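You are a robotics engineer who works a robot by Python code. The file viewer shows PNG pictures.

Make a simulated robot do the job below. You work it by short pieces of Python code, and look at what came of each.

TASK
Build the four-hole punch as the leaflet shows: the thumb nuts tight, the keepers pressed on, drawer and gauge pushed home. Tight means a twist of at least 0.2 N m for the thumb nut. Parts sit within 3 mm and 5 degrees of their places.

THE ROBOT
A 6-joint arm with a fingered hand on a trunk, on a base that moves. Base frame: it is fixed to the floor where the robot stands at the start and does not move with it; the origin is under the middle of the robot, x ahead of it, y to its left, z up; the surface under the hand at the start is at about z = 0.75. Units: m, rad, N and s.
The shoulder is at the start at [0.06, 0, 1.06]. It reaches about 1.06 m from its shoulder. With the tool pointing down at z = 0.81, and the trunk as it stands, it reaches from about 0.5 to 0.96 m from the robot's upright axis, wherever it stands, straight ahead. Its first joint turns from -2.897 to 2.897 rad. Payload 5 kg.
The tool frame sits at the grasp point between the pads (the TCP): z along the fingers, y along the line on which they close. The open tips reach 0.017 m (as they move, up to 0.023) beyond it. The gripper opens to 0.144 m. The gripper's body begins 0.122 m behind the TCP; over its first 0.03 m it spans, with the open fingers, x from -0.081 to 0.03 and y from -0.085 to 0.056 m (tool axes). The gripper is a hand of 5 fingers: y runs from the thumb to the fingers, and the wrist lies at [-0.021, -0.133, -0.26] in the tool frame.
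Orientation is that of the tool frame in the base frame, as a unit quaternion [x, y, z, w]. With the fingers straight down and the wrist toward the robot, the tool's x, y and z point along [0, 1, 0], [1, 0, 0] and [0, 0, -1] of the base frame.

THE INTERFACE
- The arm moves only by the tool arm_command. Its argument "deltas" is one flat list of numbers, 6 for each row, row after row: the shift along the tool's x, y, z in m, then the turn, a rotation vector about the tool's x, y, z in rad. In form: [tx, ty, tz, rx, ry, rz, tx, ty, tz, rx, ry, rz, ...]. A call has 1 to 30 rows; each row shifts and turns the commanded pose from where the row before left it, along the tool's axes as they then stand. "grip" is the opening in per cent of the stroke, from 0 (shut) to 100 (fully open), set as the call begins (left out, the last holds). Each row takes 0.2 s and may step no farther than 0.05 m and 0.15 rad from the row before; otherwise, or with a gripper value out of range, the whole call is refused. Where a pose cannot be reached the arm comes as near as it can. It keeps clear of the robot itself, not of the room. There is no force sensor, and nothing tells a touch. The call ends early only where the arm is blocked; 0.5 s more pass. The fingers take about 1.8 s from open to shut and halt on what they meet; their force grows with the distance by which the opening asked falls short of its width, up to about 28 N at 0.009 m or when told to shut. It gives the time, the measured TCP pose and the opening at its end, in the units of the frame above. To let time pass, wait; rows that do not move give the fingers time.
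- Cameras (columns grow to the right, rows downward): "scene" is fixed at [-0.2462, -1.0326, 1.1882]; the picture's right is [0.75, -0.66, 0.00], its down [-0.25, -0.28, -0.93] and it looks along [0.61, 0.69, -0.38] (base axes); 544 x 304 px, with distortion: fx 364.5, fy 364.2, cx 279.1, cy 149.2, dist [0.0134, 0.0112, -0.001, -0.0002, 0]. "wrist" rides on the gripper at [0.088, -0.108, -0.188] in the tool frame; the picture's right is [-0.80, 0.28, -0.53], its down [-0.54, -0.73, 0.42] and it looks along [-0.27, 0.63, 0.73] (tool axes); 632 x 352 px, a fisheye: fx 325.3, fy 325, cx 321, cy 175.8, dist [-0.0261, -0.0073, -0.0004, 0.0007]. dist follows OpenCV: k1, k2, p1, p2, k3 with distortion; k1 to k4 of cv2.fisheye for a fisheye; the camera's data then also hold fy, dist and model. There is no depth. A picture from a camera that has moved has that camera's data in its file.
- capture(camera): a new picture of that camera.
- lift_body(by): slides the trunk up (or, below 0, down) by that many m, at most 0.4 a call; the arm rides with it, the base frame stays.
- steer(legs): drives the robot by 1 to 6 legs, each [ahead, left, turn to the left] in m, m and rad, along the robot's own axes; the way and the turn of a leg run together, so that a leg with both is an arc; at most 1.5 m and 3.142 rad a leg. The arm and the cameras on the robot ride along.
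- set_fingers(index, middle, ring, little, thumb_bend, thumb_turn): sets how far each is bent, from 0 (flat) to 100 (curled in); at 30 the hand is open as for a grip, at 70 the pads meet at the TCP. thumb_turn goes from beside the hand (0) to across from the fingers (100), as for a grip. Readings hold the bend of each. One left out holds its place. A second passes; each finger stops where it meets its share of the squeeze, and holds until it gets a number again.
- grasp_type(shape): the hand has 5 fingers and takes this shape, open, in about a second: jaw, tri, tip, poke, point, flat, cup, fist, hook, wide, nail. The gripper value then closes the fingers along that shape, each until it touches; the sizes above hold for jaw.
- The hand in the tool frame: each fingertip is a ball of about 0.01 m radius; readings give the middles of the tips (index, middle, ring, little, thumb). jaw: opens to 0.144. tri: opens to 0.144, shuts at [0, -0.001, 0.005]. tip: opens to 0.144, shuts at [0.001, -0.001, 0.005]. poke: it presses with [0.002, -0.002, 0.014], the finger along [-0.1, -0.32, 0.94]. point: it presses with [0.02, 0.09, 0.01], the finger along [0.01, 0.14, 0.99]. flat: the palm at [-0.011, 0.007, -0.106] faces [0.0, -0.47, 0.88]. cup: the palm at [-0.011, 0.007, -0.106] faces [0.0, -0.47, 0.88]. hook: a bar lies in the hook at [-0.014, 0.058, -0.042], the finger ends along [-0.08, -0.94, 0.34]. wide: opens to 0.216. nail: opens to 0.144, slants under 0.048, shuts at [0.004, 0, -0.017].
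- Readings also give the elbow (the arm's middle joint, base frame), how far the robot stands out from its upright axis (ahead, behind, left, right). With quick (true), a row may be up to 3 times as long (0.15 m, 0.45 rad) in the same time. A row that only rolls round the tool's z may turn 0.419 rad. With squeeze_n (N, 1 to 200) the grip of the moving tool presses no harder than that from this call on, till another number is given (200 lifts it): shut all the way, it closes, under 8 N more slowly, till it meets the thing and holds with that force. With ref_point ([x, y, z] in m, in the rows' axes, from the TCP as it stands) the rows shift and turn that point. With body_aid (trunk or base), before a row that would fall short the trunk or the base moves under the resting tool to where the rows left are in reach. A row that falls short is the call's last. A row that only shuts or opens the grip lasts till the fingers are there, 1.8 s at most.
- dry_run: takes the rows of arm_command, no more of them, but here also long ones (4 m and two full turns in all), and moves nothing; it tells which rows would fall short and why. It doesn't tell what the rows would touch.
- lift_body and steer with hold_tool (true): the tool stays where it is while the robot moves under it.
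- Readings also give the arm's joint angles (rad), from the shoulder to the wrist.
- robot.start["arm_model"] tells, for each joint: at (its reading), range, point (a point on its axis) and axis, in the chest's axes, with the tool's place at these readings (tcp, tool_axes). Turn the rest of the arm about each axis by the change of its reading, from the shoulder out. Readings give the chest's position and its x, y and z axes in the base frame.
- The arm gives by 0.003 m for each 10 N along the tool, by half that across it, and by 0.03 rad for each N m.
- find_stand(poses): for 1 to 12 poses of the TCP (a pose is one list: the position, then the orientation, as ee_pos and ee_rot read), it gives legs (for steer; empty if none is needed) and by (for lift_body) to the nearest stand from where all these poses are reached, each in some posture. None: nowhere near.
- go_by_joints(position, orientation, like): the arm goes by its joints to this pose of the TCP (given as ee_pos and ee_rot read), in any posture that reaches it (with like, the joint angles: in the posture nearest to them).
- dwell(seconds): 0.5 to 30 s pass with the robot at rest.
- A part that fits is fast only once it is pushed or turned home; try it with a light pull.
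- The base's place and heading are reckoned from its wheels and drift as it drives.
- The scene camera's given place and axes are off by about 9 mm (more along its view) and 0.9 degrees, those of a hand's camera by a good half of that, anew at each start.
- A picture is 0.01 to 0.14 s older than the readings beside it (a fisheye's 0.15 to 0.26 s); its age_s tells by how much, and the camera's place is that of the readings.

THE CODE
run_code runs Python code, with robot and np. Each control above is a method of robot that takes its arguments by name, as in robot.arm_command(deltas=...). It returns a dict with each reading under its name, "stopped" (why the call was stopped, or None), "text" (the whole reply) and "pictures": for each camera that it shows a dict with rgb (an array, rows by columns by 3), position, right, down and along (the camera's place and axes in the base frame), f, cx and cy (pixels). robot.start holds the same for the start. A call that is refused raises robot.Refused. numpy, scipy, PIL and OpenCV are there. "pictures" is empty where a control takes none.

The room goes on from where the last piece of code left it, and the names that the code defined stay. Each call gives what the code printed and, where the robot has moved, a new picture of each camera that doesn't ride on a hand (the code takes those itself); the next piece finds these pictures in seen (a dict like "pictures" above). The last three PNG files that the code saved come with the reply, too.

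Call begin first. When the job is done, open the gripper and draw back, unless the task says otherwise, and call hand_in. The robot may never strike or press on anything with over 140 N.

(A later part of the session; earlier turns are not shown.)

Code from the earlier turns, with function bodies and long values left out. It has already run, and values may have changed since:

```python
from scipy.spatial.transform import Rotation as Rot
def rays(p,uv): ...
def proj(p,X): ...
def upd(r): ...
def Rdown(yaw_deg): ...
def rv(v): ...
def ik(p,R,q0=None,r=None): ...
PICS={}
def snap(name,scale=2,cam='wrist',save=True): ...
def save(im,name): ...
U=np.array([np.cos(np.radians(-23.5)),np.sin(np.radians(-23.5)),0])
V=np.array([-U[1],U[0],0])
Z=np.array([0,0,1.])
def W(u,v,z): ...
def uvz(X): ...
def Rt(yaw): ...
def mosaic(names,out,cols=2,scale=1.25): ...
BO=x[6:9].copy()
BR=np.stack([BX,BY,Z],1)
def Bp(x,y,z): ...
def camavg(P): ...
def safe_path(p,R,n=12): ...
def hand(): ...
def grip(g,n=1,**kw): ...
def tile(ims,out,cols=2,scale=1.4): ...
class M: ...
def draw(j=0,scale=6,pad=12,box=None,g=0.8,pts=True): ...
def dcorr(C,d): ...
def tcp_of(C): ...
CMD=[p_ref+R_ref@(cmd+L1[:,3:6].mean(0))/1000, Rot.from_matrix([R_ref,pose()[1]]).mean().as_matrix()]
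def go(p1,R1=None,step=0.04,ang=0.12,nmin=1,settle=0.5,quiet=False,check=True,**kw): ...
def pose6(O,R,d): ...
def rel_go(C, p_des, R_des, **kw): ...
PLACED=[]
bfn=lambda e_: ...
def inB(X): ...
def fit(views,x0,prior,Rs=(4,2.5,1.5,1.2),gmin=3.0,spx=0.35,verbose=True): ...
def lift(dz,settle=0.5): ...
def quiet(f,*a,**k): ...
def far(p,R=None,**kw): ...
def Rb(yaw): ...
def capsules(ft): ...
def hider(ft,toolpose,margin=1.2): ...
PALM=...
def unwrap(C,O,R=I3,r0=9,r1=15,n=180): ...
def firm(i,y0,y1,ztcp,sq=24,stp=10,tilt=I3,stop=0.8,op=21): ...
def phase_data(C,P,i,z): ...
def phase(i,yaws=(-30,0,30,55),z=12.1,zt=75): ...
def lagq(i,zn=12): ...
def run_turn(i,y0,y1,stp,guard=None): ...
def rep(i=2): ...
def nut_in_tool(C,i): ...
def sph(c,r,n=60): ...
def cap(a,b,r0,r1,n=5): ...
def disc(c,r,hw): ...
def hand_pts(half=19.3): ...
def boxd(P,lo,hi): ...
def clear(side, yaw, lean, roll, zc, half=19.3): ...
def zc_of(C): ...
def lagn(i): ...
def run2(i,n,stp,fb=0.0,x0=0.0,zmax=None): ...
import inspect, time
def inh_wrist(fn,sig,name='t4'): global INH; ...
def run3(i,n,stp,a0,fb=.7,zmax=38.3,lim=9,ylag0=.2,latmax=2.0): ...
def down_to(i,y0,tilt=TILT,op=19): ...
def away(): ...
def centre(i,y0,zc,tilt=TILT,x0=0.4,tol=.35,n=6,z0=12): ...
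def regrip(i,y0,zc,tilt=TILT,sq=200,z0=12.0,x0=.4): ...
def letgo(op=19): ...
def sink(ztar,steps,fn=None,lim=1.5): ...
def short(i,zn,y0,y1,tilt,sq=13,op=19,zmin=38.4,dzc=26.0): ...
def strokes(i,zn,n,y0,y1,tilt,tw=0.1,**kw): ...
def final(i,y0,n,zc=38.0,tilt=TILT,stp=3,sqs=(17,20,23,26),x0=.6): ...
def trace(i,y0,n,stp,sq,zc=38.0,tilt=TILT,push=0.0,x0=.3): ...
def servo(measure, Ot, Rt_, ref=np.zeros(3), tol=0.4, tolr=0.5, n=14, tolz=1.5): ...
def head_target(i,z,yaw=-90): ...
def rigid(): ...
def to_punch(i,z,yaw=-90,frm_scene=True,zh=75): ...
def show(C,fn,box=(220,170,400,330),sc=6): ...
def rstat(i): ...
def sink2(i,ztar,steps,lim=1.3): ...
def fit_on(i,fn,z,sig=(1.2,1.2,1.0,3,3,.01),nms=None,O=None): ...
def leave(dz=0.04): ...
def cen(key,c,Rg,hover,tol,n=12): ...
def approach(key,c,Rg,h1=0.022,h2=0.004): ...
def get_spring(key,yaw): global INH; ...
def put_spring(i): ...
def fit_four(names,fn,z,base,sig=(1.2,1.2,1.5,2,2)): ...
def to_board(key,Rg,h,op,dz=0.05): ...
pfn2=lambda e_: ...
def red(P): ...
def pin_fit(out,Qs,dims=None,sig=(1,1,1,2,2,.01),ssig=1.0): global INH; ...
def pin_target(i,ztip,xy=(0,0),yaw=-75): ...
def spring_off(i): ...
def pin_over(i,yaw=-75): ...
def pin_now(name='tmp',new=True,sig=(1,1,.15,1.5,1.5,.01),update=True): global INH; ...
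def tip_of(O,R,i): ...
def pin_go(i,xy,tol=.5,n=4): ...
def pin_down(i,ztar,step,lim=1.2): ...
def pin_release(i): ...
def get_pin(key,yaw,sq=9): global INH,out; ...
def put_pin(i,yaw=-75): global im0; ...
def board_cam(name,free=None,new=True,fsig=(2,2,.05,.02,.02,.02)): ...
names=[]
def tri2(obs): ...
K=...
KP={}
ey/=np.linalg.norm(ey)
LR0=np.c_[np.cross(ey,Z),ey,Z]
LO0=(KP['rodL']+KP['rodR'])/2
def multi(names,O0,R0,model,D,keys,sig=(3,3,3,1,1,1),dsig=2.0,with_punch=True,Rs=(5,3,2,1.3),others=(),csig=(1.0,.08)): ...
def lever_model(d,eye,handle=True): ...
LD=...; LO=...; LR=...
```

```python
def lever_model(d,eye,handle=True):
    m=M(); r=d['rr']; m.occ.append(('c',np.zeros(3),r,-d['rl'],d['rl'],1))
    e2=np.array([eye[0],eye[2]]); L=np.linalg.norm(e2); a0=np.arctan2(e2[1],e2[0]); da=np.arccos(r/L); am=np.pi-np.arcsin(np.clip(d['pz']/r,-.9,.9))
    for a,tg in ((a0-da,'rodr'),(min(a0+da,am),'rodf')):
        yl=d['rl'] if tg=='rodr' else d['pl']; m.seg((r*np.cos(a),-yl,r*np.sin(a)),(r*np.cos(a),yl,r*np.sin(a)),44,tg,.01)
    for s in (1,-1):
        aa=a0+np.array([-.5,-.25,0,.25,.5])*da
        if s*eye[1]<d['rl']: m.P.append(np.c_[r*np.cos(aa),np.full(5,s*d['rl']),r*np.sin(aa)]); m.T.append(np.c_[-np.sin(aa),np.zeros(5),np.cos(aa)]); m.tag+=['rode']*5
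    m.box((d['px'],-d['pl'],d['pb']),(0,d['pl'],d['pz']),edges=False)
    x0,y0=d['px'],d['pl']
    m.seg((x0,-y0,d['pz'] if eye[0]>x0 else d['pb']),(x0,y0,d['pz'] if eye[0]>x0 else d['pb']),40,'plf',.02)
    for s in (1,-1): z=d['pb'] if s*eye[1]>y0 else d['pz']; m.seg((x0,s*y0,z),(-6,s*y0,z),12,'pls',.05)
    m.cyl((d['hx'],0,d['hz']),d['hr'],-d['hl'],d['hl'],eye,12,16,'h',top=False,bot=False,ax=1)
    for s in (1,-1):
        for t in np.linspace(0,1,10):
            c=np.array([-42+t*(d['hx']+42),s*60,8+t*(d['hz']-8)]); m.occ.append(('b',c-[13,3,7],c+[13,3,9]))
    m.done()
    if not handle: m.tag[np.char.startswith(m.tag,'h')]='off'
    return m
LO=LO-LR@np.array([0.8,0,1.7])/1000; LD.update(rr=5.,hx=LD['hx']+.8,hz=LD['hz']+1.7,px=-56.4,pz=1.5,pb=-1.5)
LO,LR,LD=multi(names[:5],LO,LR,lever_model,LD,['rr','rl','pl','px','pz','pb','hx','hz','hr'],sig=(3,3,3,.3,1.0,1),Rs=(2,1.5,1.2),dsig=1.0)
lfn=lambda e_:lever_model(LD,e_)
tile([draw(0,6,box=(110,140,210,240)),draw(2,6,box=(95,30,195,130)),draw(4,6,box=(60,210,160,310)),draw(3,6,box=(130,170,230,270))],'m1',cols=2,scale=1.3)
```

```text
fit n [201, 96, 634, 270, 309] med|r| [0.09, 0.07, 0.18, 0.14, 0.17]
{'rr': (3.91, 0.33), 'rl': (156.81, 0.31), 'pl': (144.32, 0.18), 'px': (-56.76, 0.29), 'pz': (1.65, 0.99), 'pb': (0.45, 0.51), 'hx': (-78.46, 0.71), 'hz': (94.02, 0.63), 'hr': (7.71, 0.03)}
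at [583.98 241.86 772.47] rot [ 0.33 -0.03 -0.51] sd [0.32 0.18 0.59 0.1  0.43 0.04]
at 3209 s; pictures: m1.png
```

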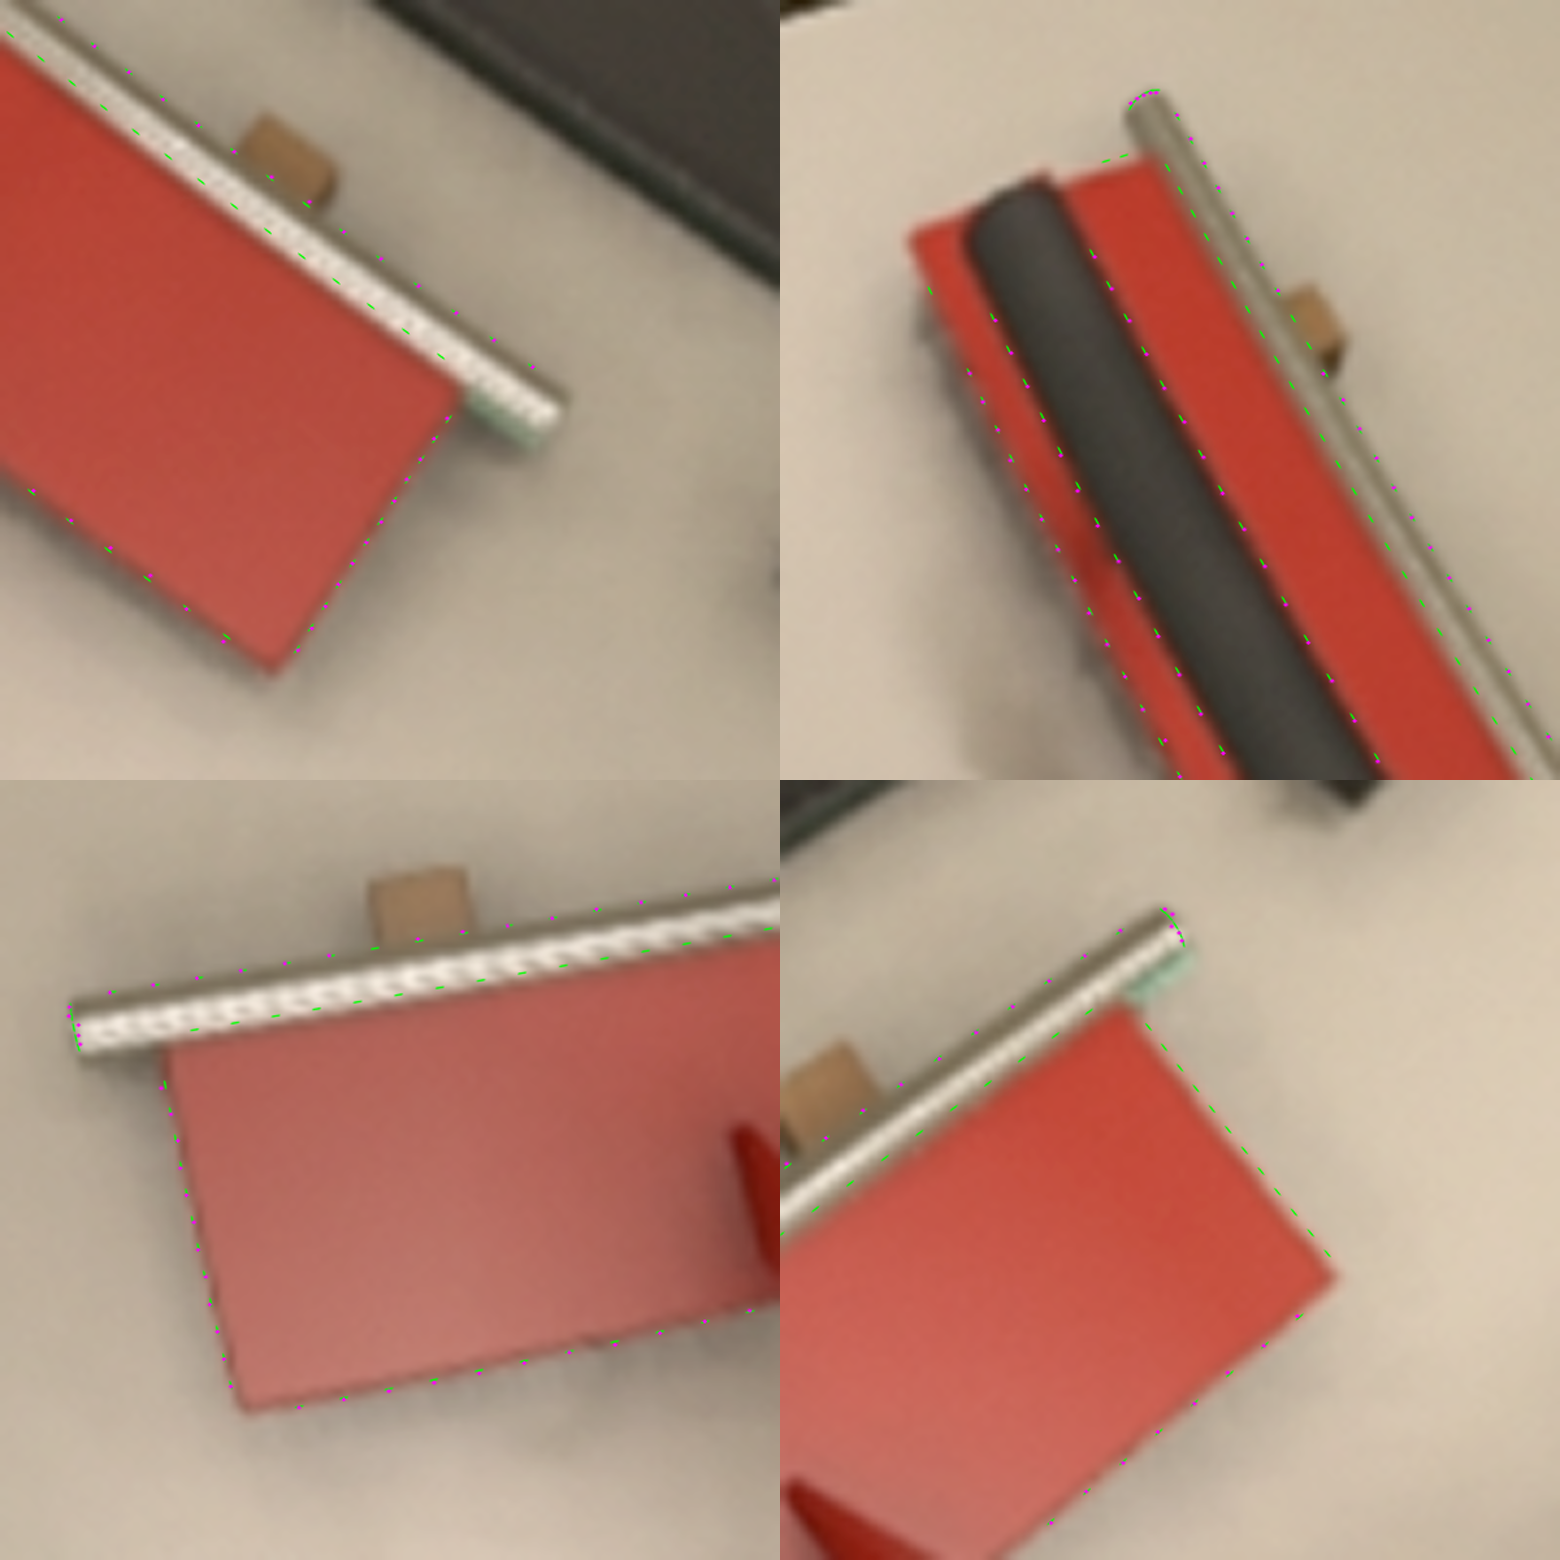

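```python
sh=np.array([1.2,0,0.5]); LO=LO-LR@sh/1000; LD.update(rr=5.2,hx=LD['hx']+sh[0],hz=LD['hz']+sh[2],px=LD['px']+sh[0],pz=0.8,pb=0.3)
LO,LR,LD=multi(names[:5],LO,LR,lever_model,LD,['rr','rl','pl','px','pz','pb','hx','hz','hr'],sig=(3,3,3,.3,1.0,1),Rs=(1.5,1.2),dsig=1.0)
import collections
for d in fit.last[2]: print(collections.Counter([t for t in d[4] if t[:2] in('ro','pl','hs')]))
tile([draw(0,6,box=(110,140,210,240)),draw(2,6,box=(95,30,195,130)),draw(4,6,box=(60,210,160,310)),draw(3,6,box=(130,170,230,270))],'m1',cols=2,scale=1.0)
```

```text
Traceback (most recent call last):
  File "code203", line 2, in <module>
    LO,LR,LD=multi(names[:5],LO,LR,lever_model,LD,['rr','rl','pl','px','pz','pb','hx','hz','hr'],sig=(3,3,3,.3,1.0,1),Rs=(1.5,1.2),dsig=1.0)
             ~~~~~^^^^^^^^^^^^^^^^^^^^^^^^^^^^^^^^^^^^^^^^^^^^^^^^^^^^^^^^^^^^^^^^^^^^^^^^^^^^^^^^^^^^^^^^^^^^^^^^^^^^^^^^^^^^^^^^^^^^^^^^^^
  File "code200", line 22, in multi
    x,sd=fit(views,x0,lambda x:(x-x0)/sg,Rs=Rs); D2={**D,**dict(zip(keys,map(float,x[6:6+nk])))}; O,R=pose6(O0,R0,x[:6])
         ~~~^^^^^^^^^^^^^^^^^^^^^^^^^^^^^^^^^^^
  File "code43", line 66, in fit
    r=[raw(x,j) for j in range(len(views))]; sc=max(0.45,Rr*.3)
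       ~~~^^^^^
  File "code43", line 64, in raw
    Pw=np.vstack([O+fn(e_).P@R.T/1000 for (O,R,fn),e_ in zip(objs,eyes[j])])[idx]; return ((proj(C,Pw)-q)*nn).sum(1)
       ~~~~~~~~~~~~~~~~~~~~~~~~~~~~~~~~~~~~~~~~~~~~~~~~~~~~~~~~~~~~~~~~~~~~~^^^^^
IndexError: index 2001 is out of bounds for axis 0 with size 2001
at 3209 s; pictures: none, as the robot has not moved
```

```python
src=inspect.getsource(lever_model).replace("if s*eye[1]<d['rl']:","if s*eye[1]<150:").replace("eye[0]>x0","eye[0]>-56").replace("s*eye[1]>y0","s*eye[1]>144")
exec(src)
LO,LR,LD=multi(names[:5],LO,LR,lever_model,LD,['rr','rl','pl','px','pz','pb','hx','hz','hr'],sig=(3,3,3,.3,1.0,1),Rs=(1.5,1.2),dsig=1.0)
import collections
for d in fit.last[2]: print(collections.Counter([str(t) for t in d[4] if t[:2] in('ro','pl','hs')]))
tile([draw(0,6,box=(110,140,210,240)),draw(2,6,box=(95,30,195,130)),draw(4,6,box=(60,210,160,310)),draw(3,6,box=(130,170,230,270))],'m1',cols=2,scale=1.0)
```

```text
fit n [242, 123, 682, 282, 355] med|r| [0.08, 0.12, 0.19, 0.18, 0.17]
{'rr': (3.83, 0.06), 'rl': (156.9, 0.25), 'pl': (143.59, 0.18), 'px': (-55.67, 0.13), 'pz': (0.09, 0.33), 'pb': (-1.51, 0.52), 'hx': (-76.59, 0.64), 'hz': (93.69, 0.57), 'hr': (7.74, 0.04)}
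at [584.08 241.18 772.67] rot [ 0.6  -0.88 -0.46] sd [0.2  0.17 0.45 0.1  0.36 0.04]
Counter({'rodf': 43, 'rodr': 41, 'hs': 24, 'plf': 12, 'pls': 12})
Counter({'rodr': 42, 'rodf': 33, 'plf': 17, 'hs': 14, 'pls': 12, 'rode': 5})
Counter({'rodf': 44, 'rodr': 39, 'plf': 33, 'hs': 32, 'pls': 13, 'rode': 5})
Counter({'rodr': 32, 'plf': 22, 'rodf': 20, 'pls': 12, 'hs': 7, 'rode': 5})
Counter({'rodr': 41, 'rodf': 33, 'hs': 32, 'plf': 26, 'pls': 23, 'rode': 10})
at 3209 s; pictures: m1.png
```

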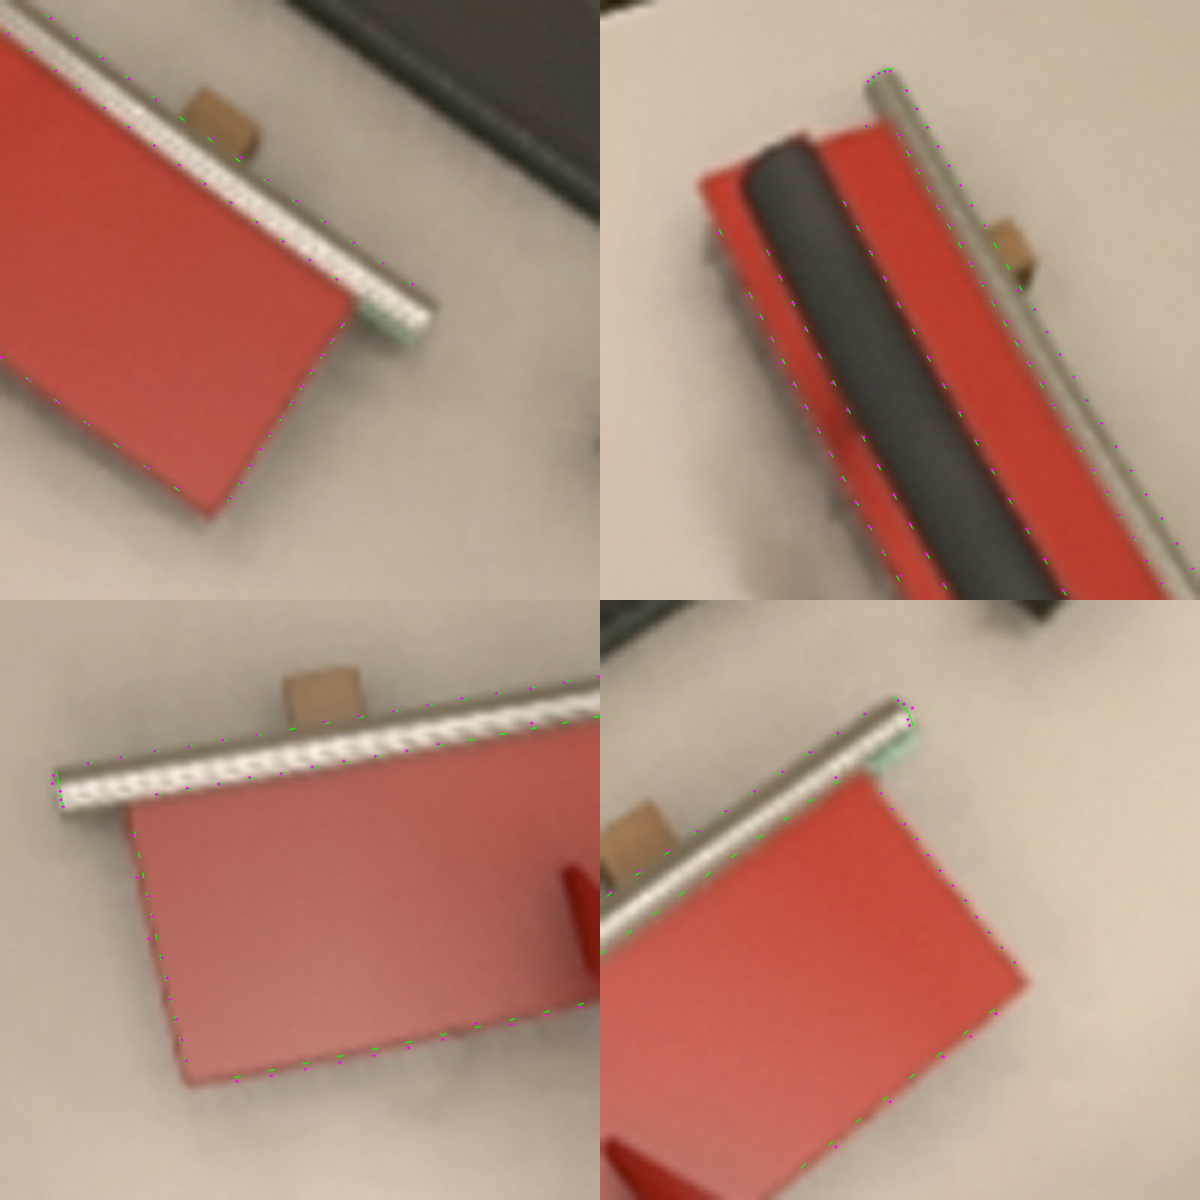

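```python
def lever_model(d,eye,handle=True):
    m=M(); r=d['rr']; m.occ.append(('c',np.zeros(3),r,-d['rl'],d['rl'],1)); x0,y0=d['px'],d['pl']
    e2=np.array([eye[0],eye[2]]); L=np.linalg.norm(e2); a0=np.arctan2(e2[1],e2[0]); da=np.arccos(r/L); am=np.radians(d['sa'])
    for a,tg,yl in ((a0-da,'rodr',d['rl']),(min(a0+da,am),'rodf',y0)): m.seg((r*np.cos(a),-yl,r*np.sin(a)),(r*np.cos(a),yl,r*np.sin(a)),44,tg,.01)
    for s in (1,-1):
        a=a0+da; m.seg((r*np.cos(a),s*(y0+2),r*np.sin(a)),(r*np.cos(a),s*(d['rl']-1),r*np.sin(a)),4,'rodx',.0)
        aa=a0+np.array([-.5,-.25,0,.25,.5])*da
        m.P.append(np.c_[r*np.cos(aa),np.full(5,s*d['rl']),r*np.sin(aa)]); m.T.append(np.c_[-np.sin(aa),np.zeros(5),np.cos(aa)]); m.tag+=['rode' if s*eye[1]<150 else 'off']*5
    zs=r*np.sin(am); m.box((x0+.5,-y0+.5,d['pz']-2),(0,y0-.5,d['pz']-.5),edges=False)
    z=d['pz'] if eye[0]>-56 else d['pz']-d['pt']; m.seg((x0,-y0,z),(x0,y0,z),40,'plf',.02)
    for s in (1,-1): dz=-d['pt'] if s*eye[1]>144 else 0; m.seg((x0,s*y0,d['pz']+dz),(-5,s*y0,zs+dz),12,'pls',.05)
    m.cyl((d['hx'],0,d['hz']),d['hr'],-d['hl'],d['hl'],eye,12,16,'h',top=False,bot=False,ax=1)
    for s in (1,-1):
        for t in np.linspace(0,1,10):
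            c=np.array([-42+t*(d['hx']+42),s*60,12+t*(d['hz']-12)]); m.occ.append(('b',c-[13,3,7],c+[13,3,9]))
    m.done()
    if not handle: m.tag[np.char.startswith(m.tag,'h')]='off'
    return m
LO=W(0.5829,0.2418,0.7714); LR=np.c_[U,V,Z]@rv(np.radians([.3,0,-.5])); LD.update(rr=5.,hx=-77.4,hz=95.1,px=-55.7,pz=2.5,pt=2.,sa=128.,pl=144.3)
LO,LR,LD=multi(names[:5],LO,LR,lever_model,LD,['sa','rl','pl','px','pz','pt','hx','hz','hr'],sig=(2,2,2,.3,.01,1),Rs=(2.5,1.5,1.2),dsig=3.0)
lfn=lambda e_:lever_model(LD,e_)
tile([draw(0,6,box=(110,140,210,240)),draw(2,6,box=(95,30,195,130)),draw(4,6,box=(60,210,160,310)),draw(3,6,box=(130,170,230,270))],'m1',cols=2,scale=1.0)
```

```text
fit n [247, 161, 687, 269, 364] med|r| [0.14, 0.15, 0.2, 0.23, 0.15]
{'sa': (136.25, 0.72), 'rl': (158.49, 0.26), 'pl': (144.79, 0.18), 'px': (-56.73, 0.14), 'pz': (3.02, 0.6), 'pt': (0.57, 0.69), 'hx': (-78.61, 0.17), 'hz': (96.38, 0.44), 'hr': (7.79, 0.03)}
at [584.71 242.42 768.55] rot [ 0.25  0.   -0.56] sd [0.21 0.16 0.39 0.09 0.01 0.04]
at 3209 s; pictures: m1.png
```

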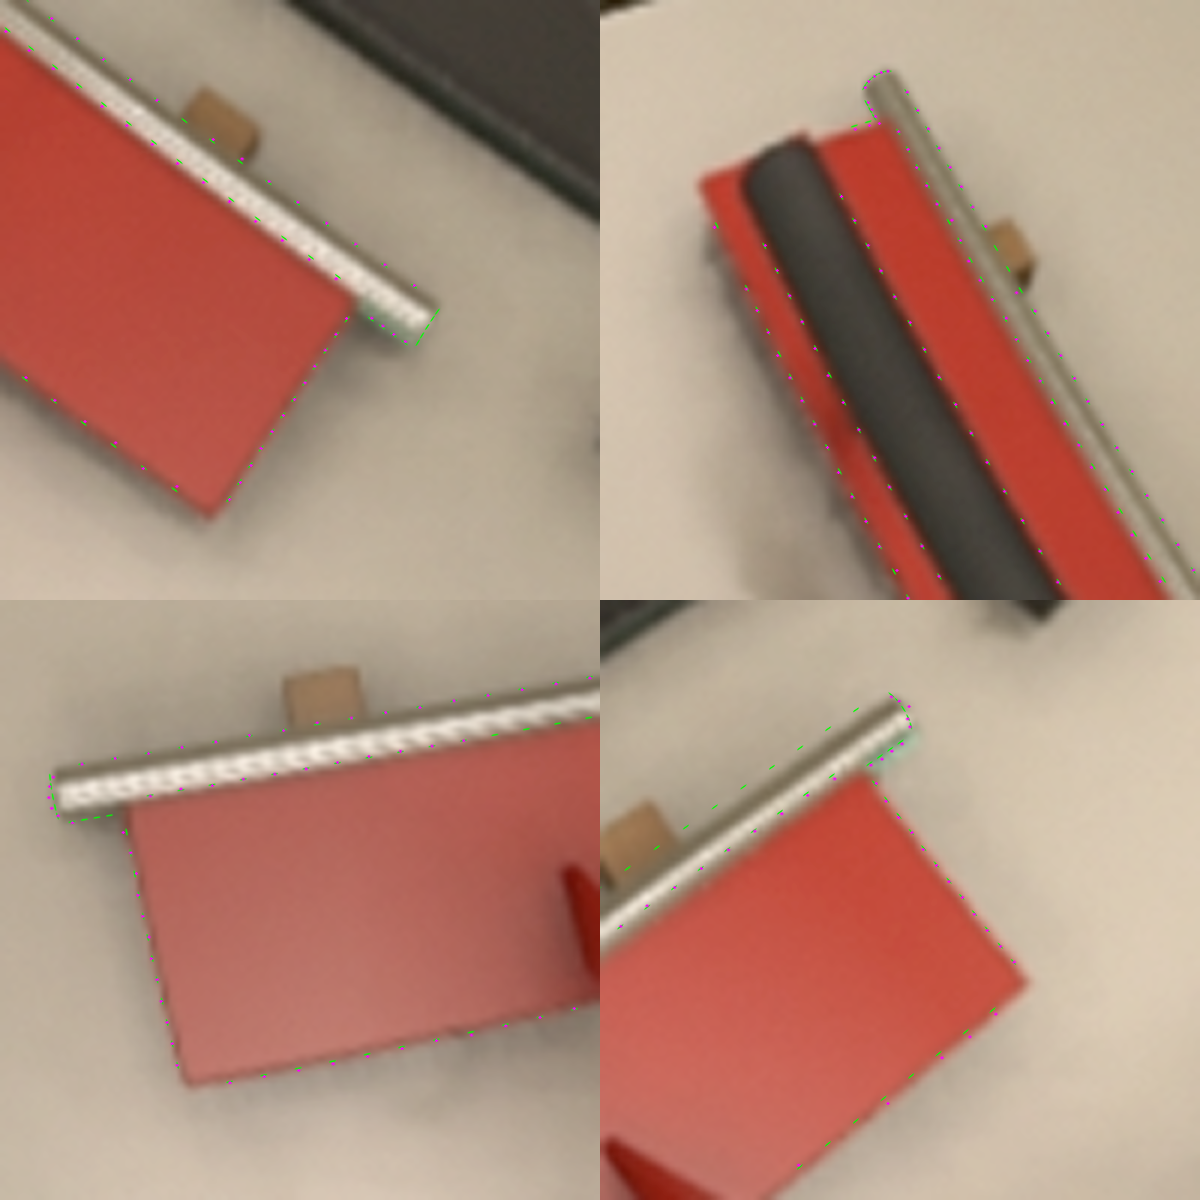

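```python
_lm=lever_model
def lever_model(d,eye,handle=True):
    m=_lm(d,eye,handle)
    if eye[0]>-30: m.tag[np.char.startswith(m.tag,'rod')]='off'
    return m
LO=W(0.5836,0.242,0.7712); LR=np.c_[U,V,Z]@rv(np.radians([.3,0,-.5])); LD.update(rr=4.8,hx=-78.3,hz=95.2,px=-56.3,pz=1.5,pt=1.,sa=145.,pl=144.3,rl=156.9)
LO,LR,LD=multi(names[:5],LO,LR,lever_model,LD,['sa','rl','pl','px','pz','hx','hz','hr'],sig=(1.5,1.5,.7,.3,.01,1),Rs=(1.8,1.5,1.2),dsig=2.0)
lfn=lambda e_:lever_model(LD,e_)
tile([draw(0,6,box=(110,140,210,240)),draw(2,6,box=(95,30,195,130)),draw(4,6,box=(60,210,160,310)),draw(3,6,box=(130,170,230,270))],'m1',cols=2,scale=1.0)
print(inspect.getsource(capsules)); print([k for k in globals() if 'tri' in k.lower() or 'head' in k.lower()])
```

```text
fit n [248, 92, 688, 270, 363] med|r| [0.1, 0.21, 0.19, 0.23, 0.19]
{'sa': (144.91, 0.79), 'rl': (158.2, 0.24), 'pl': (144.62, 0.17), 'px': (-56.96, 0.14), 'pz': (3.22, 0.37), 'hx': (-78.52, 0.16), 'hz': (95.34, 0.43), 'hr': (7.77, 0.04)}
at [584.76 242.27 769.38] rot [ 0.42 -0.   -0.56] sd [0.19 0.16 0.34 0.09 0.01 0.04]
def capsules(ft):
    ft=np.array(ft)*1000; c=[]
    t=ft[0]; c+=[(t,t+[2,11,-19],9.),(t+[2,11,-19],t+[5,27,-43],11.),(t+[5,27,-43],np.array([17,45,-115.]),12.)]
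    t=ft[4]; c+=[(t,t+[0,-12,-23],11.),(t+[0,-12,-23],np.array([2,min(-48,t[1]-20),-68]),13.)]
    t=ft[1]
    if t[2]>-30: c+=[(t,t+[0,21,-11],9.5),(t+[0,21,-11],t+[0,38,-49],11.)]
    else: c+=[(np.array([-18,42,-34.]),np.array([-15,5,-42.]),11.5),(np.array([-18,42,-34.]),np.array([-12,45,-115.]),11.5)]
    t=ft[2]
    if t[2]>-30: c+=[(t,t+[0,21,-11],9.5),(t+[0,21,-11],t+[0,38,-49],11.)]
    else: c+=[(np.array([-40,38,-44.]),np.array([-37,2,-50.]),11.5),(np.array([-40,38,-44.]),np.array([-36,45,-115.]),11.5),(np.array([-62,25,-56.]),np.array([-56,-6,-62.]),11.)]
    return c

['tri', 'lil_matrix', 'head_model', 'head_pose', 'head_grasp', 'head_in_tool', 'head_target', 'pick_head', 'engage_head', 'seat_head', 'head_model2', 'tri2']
at 3209 s; pictures: m1.png
```

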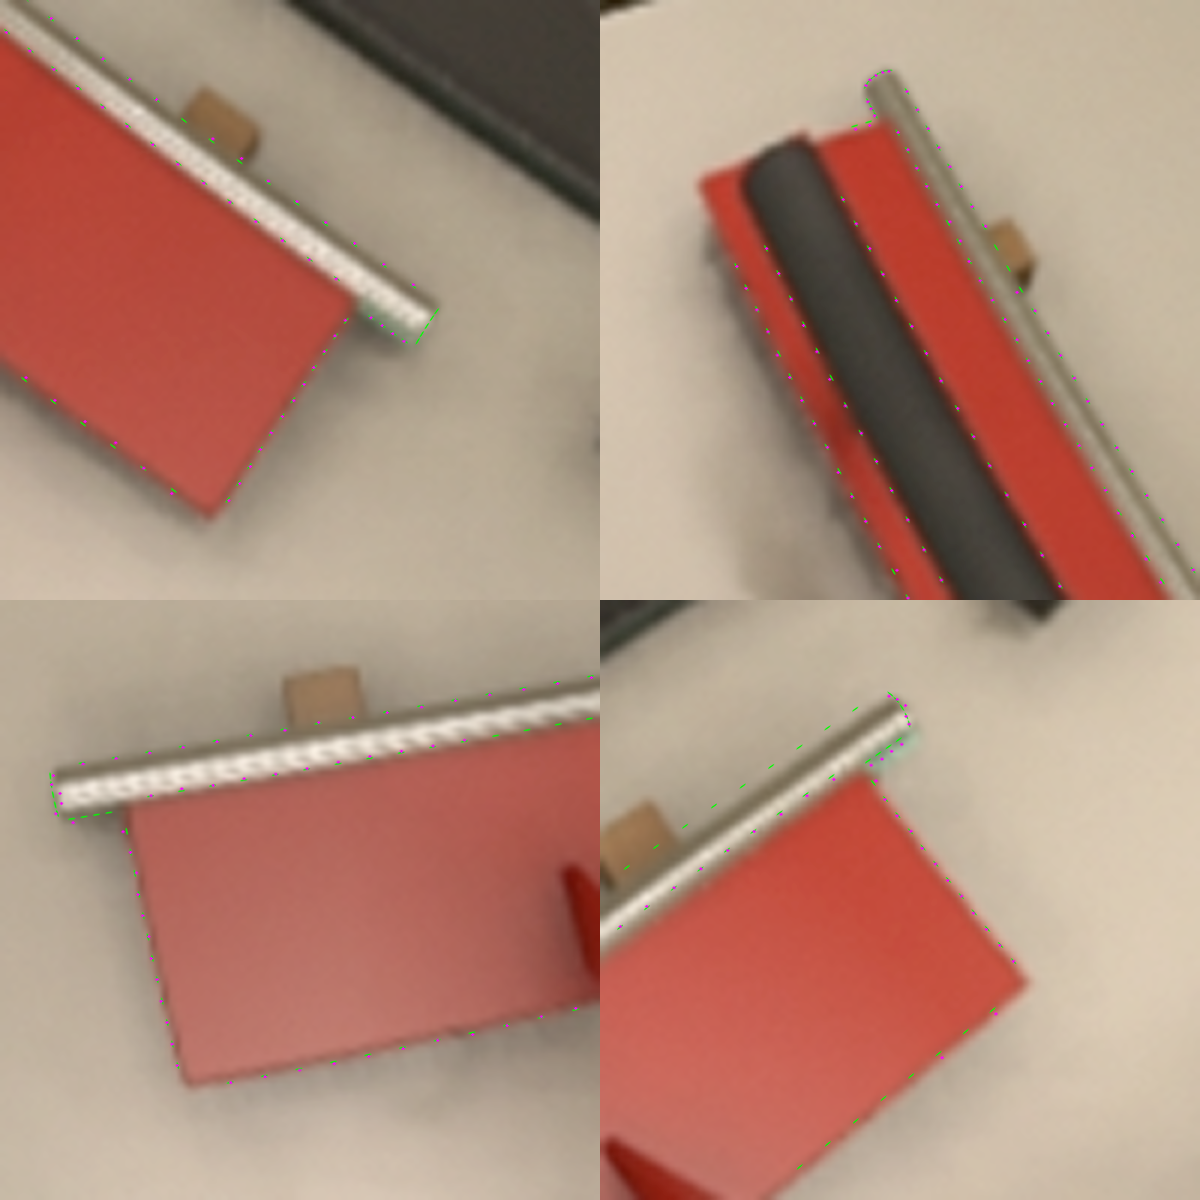

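```python
names2=[]
for k,(u,v,z,yw) in enumerate([(0.60,-0.03,0.90,-85),(0.61,0.10,0.93,-85),(0.58,0.22,0.95,-72),(0.66,-0.10,0.88,-60)]):
    try:
        far(W(u,v,max(z,0.94)),Rt(yw),quiet=True); far(W(u,v,z),Rt(yw),quiet=True); snap('lw%d'%k,save=False); names2.append('lw%d'%k)
    except RuntimeError as e: print(k,e)
mosaic(names2,'m1',cols=2,scale=1.5)
```

```text
0 path bad 0.0087 1.03 0.26 [-0.35  1.12  0.    0.2  -1.61  2.44  0.69]
1 path bad 0.0519 1.04 0.35 [-0.5   1.13  0.    0.2  -1.57  2.41  0.86]
2 path bad 0.0605 1.04 0.36 [-0.66  1.13  0.    0.2  -1.51  2.31  0.87]
at 3212 s; pictures: scene, m1.png
```

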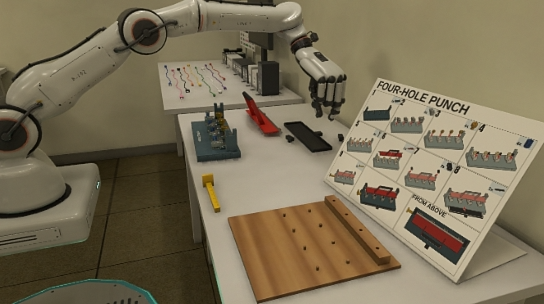

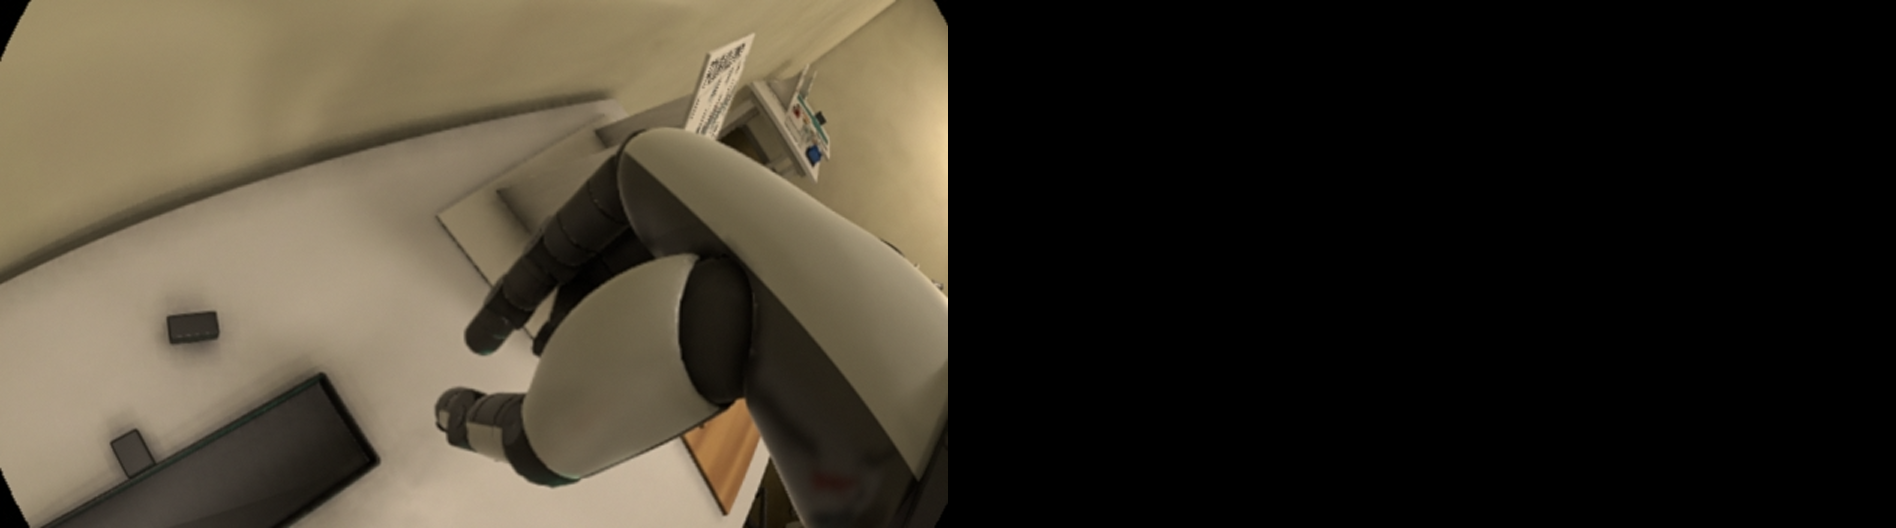

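```python
LO=W(0.5840,0.2421,0.7705); LR=np.c_[U,V,Z]@rv(np.radians([.3,0,-.54])); LD.update(rr=4.8,hx=-78.0,hz=95.2,px=-56.4,pz=2.1,pt=1.,sa=145.,pl=144.5,rl=157.3)
far(W(0.60,-0.05,0.95),Rt(-30),quiet=True); far(W(0.48,0.15,0.99),Rt(0),quiet=True)
upd(robot.grasp_type(shape='tri')); grip(8); upd(robot.dwell(seconds=.5)); hand(); grip(28); upd(robot.dwell(seconds=.5)); hand()
HC=LO+LR@np.array([LD['hx'],0,LD['hz']])/1000; Rg=LR@np.array([[0,1,0],[1,0,0],[0,0,-1.]]); print(uvz(HC))
print(safe_path(HC,Rg,10)); print(ik(Bp(-33,0,150),Rb(0)) if 0 else safe_path(Bp(-33,0,150),Rb(0),10), safe_path(Bp(-33,0,200),Rb(0),10))
```

```text
tri 0.0123 [67.0, 67.0, 95.0, 96.0, 67.0, 100.0] [[12.1, 15.1, 5.2], [-11.6, 16.5, 5.0], [-34.2, -10.7, -79.2], [-51.6, -12.2, -87.0], [0.2, -17.5, 4.2]]
tri 0.041 [59.0, 59.0, 95.0, 96.0, 59.0, 100.0] [[10.9, 29.3, 6.8], [-12.4, 30.1, 5.3], [-34.2, -10.7, -79.2], [-51.0, -11.8, -86.5], [0.2, -31.3, 4.3]]
[0.51 0.24 0.87]
(np.float64(0.0), np.float64(0.9), np.float64(0.03), array([-0.64,  0.55,  0.  ,  1.35, -0.78,  0.9 ,  0.71]))
(np.float64(0.0), np.float64(0.94), np.float64(0.08), array([-0.69, -0.12,  0.  ,  2.05, -0.86,  0.94,  0.84])) (np.float64(0.0), np.float64(1.02), np.float64(0.07), array([-0.69, -0.15,  0.  ,  1.96, -0.84,  1.06,  0.72]))
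at 3222 s; pictures: scene
```

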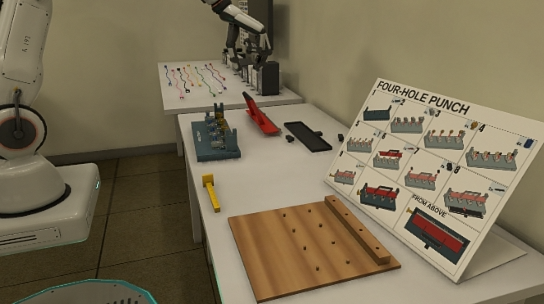

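```python
HCL=np.array([LD['hx'],0,LD['hz']])/1000; R_LT=np.array([[0,1,0],[1,0,0],[0,0,-1.]])
def lev_now(O,R,sig=(2,2,1,.3,.3,.5),name='tmp',punch=True,Rs=(4,2.5,1.5,1.2),csig=1.2):
    P=snap(name,save=False); C0=camavg(P)
    def v(x): return dcorr(C0,x[:6]),([(BO,BR,bfn)]+PLACED if punch else [])+[(*pose6(O,R,x[6:]),lfn)],PALM
    v.hide=hider(P['rd']['fingertips'],tcp_of); sg=np.r_[[csig]*3,[.1]*3,sig]
    x,sd=fit([v],np.zeros(12),lambda x:x/sg,Rs=Rs); C,objs,_=v(x); print('cam',x[:6],'lever',x[6:],'sd',sd[6:]); return C,objs[-1][0],objs[-1][1]
cG=np.array([0,-0.7,1.0])/1000
far(HC-Rg@cG+Z*0.05,Rg,quiet=True)
for hov in (0.025,0.012):
    C,O2,R2=lev_now(LO,LR); Rg=R2@R_LT; Rg=Rdown(np.degrees(np.arctan2(Rg[1,1],Rg[0,1]))); rel_go(C,O2+R2@HCL-Rg@cG+Z*hov,Rg,step=.015,quiet=True)
C,O2,R2=lev_now(LO,LR); p,R=tcp_of(C); print('handle in tool',R.T@(O2+R2@HCL-p)*1000,np.degrees(Rot.from_matrix(R.T@R2@R_LT).as_rotvec())); save(draw(0,3,box=(60,60,520,352)),'m1')
```

```text
fit n [154] med|r| [0.11]
cam [ 2.25 -0.5  -0.38  0.01 -0.01 -0.02] lever [-0.37  0.53  0.11 -0.16 -0.07 -0.01] sd [0.39 0.42 0.82 0.25 0.1  0.16]
fit n [149] med|r| [0.11]
cam [ 1.73  0.06 -0.26  0.03 -0.   -0.03] lever [ 0.52  0.95 -0.06 -0.26 -0.14 -0.08] sd [0.39 0.42 0.81 0.24 0.1  0.17]
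fit n [143] med|r| [0.14]
cam [ 1.8   0.15 -0.06  0.03 -0.01 -0.03] lever [ 0.2   0.91 -0.24 -0.29 -0.09 -0.07] sd [0.39 0.43 0.8  0.24 0.1  0.17]
handle in tool [ 1.57 -1.98 12.82] [-0.17  0.2  -0.14]
at 3227 s; pictures: scene, m1.png
```

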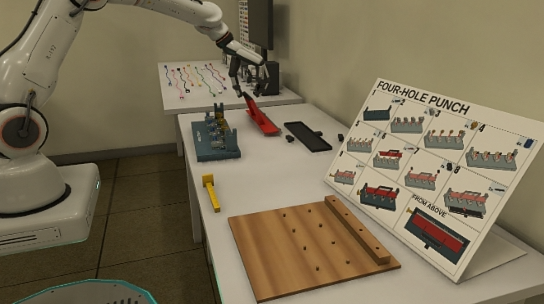

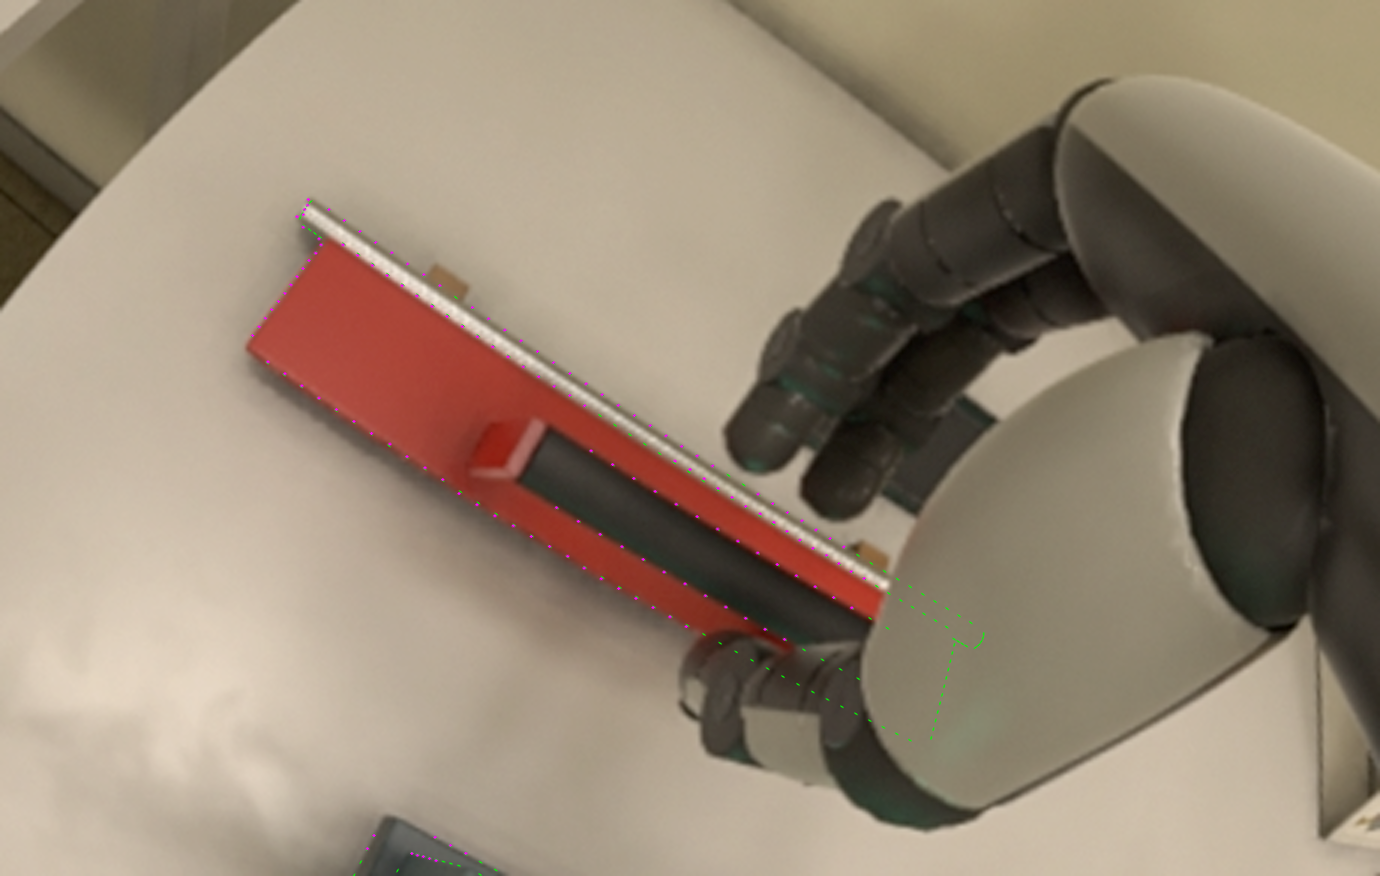

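```python
for it in range(5):
    e=R.T@(O2+R2@HCL-p)-cG-[0,0,.012]
    if np.hypot(*e[:2])<0.0007: break
    go(CMD[0]+R@e*.8+Z*.002,quiet=True,settle=0); go(CMD[0]-Z*.002,quiet=True); C,O2,R2=quiet(lev_now,LO,LR); p,R=tcp_of(C); print(R.T@(O2+R2@HCL-p)*1000)
lift(-((R.T@(O2+R2@HCL-p))[2]-cG[2])); C,O2,R2=lev_now(LO,LR); p,R=tcp_of(C); print('handle in tool',R.T@(O2+R2@HCL-p)*1000)
grip(0,squeeze_n=15); upd(robot.dwell(seconds=.5)); hand(); grip(0,n=2,squeeze_n=200); hand()
C,O2,R2=lev_now(LO,LR,sig=(2,2,1,.5,1,.5)); p,R=tcp_of(C); INH=(R.T@(O2-p),R.T@R2); print('handle in tool',R.T@(O2+R2@HCL-p)*1000,'lag',(p-CMD[0])*1000); save(draw(0,3,box=(60,60,520,352)),'m1')
```

```text
[-0.3  -2.04 13.32]
[-0.27  1.11 13.09]
[-1.22 -0.6  13.86]
[-0.4  -0.93 13.42]
fit n [127] med|r| [0.15]
cam [ 1.46  0.19 -0.36  0.03 -0.   -0.02] lever [-0.13  0.6   0.03 -0.22 -0.12 -0.04] sd [0.4  0.43 0.8  0.24 0.1  0.17]
handle in tool [-0.66 -1.17  0.91]
tri 0.0117 [67.0, 68.0, 99.0, 100.0, 66.0, 100.0] [[11.7, 13.6, 6.3], [-11.7, 14.4, 4.5], [-35.4, -8.8, -88.2], [-50.7, -9.9, -94.6], [0.0, -17.7, 4.1]]
tri 0.0102 [68.0, 68.0, 100.0, 100.0, 66.0, 100.0] [[12.0, 13.5, 6.2], [-11.7, 14.4, 4.5], [-34.6, -6.6, -91.9], [-52.1, -8.2, -100.1], [-0.2, -17.1, 3.4]]
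fit n [104] med|r| [0.15]
cam [ 1.57  0.16 -0.17  0.02 -0.01 -0.02] lever [ 0.29  0.87 -0.12 -0.36 -0.54 -0.13] sd [0.42 0.43 0.81 0.32 0.11 0.2 ]
handle in tool [ 0.05 -1.65  1.69] lag [3.4  1.   1.88]
at 3238 s; pictures: scene, m1.png
```

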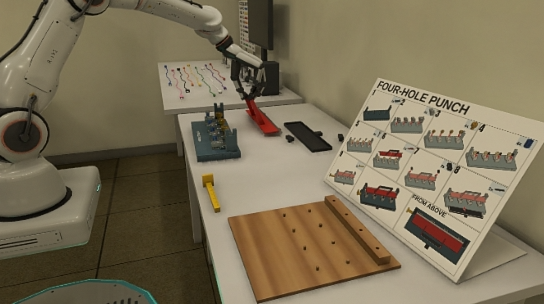

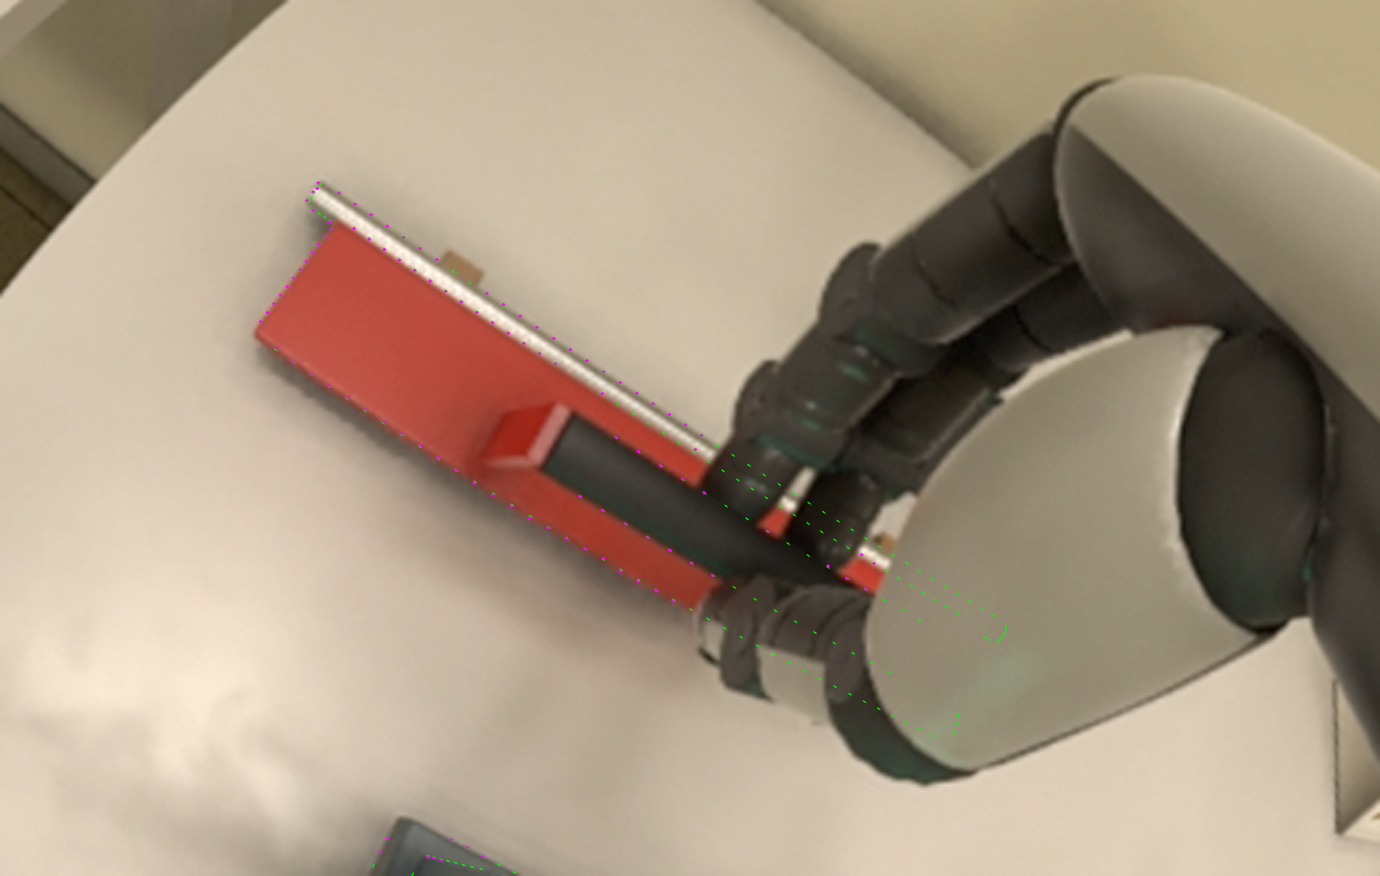

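```python
def lev_held(sig=(.5,.7,.7,1,2,1),name='tmp',Rs=(6,4,2.5,1.5,1.2),pr=True,update=True):
    global INH
    P=snap(name,save=False); C0=camavg(P); H0=INH[0]+INH[1]@HCL; R0=INH[1]
    def rel(x): Rr=R0@rv(np.radians(x[3:6])); return H0+R0@x[:3]/1000-Rr@HCL,Rr
    def v(x):
        C=dcorr(C0,x[:6]); p,R=tcp_of(C); o,Rr=rel(x[6:]); return C,[(BO,BR,bfn)]+PLACED+[(p+R@o,R@Rr,lfn)],PALM
    v.hide=hider(P['rd']['fingertips'],tcp_of); sg=np.r_[[1.3]*3,[.1]*3,sig]
    x,sd=quiet(fit,[v],np.zeros(12),lambda x:x/sg,Rs=Rs); C,objs,_=v(x); p,R=tcp_of(C); O,Rl,_=objs[-1]; I1=rel(x[6:])
    if update: INH=I1
    if pr: print('handle',(I1[0]+I1[1]@HCL)*1000,'rot in tool',np.degrees(Rot.from_matrix(R_LT.T@I1[1]).as_rotvec()),'| rodL',inB(O+Rl@[0,.152,0]),'rodR',inB(O+Rl@[0,-.152,0]),'lag',BR.T@(p-CMD[0])*1000,'n',len(fit.last[4][0]),'%.2f'%np.median(np.abs(fit.last[4][0])))
    return C,O,Rl
C,O,R=lev_held()
for k in range(4): lift(0.003); C,O,R=lev_held()
save(draw(0,3,box=(60,60,520,352)),'m1'); hand()
```

```text
handle [ 0.35 -1.6   1.78] rot in tool [ 0.02 -0.55  0.18] | rodL [224.84 292.11  -6.99] rodR [239.3  -11.56  -5.98] lag [2.59 2.44 1.72] n 107 0.17
handle [ 0.65 -1.67  1.78] rot in tool [-0.14  0.45  0.15] | rodL [222.19 292.47  -7.99] rodR [236.79 -11.19  -5.9 ] lag [ 2.01  2.9  -0.17] n 104 0.17
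handle [ 0.75 -1.74  1.39] rot in tool [0.09 1.78 0.28] | rodL [219.76 292.92  -4.99] rodR [235.06 -10.71  -4.12] lag [2.29 2.84 0.61] n 105 0.18
handle [ 0.35 -1.79  1.18] rot in tool [-0.25  1.43  0.74] | rodL [218.32 293.28  -1.87] rodR [236.64 -10.18   0.39] lag [1.82 3.35 0.75] n 78 0.10
handle [ 0.37 -1.69  1.61] rot in tool [-0.41  2.39  0.38] | rodL [218.21 291.72  -1.94] rodR [234.49 -11.84   1.69] lag [2.23 2.76 0.08] n 66 0.16
tri 0.0107 [68.0, 68.0, 100.0, 100.0, 66.0, 100.0] [[12.0, 13.6, 5.8], [-12.6, 13.6, 5.1], [-35.0, -6.7, -93.2], [-53.1, -8.7, -99.4], [0.2, -16.7, 3.4]]
at 3243 s; pictures: scene, m1.png
```

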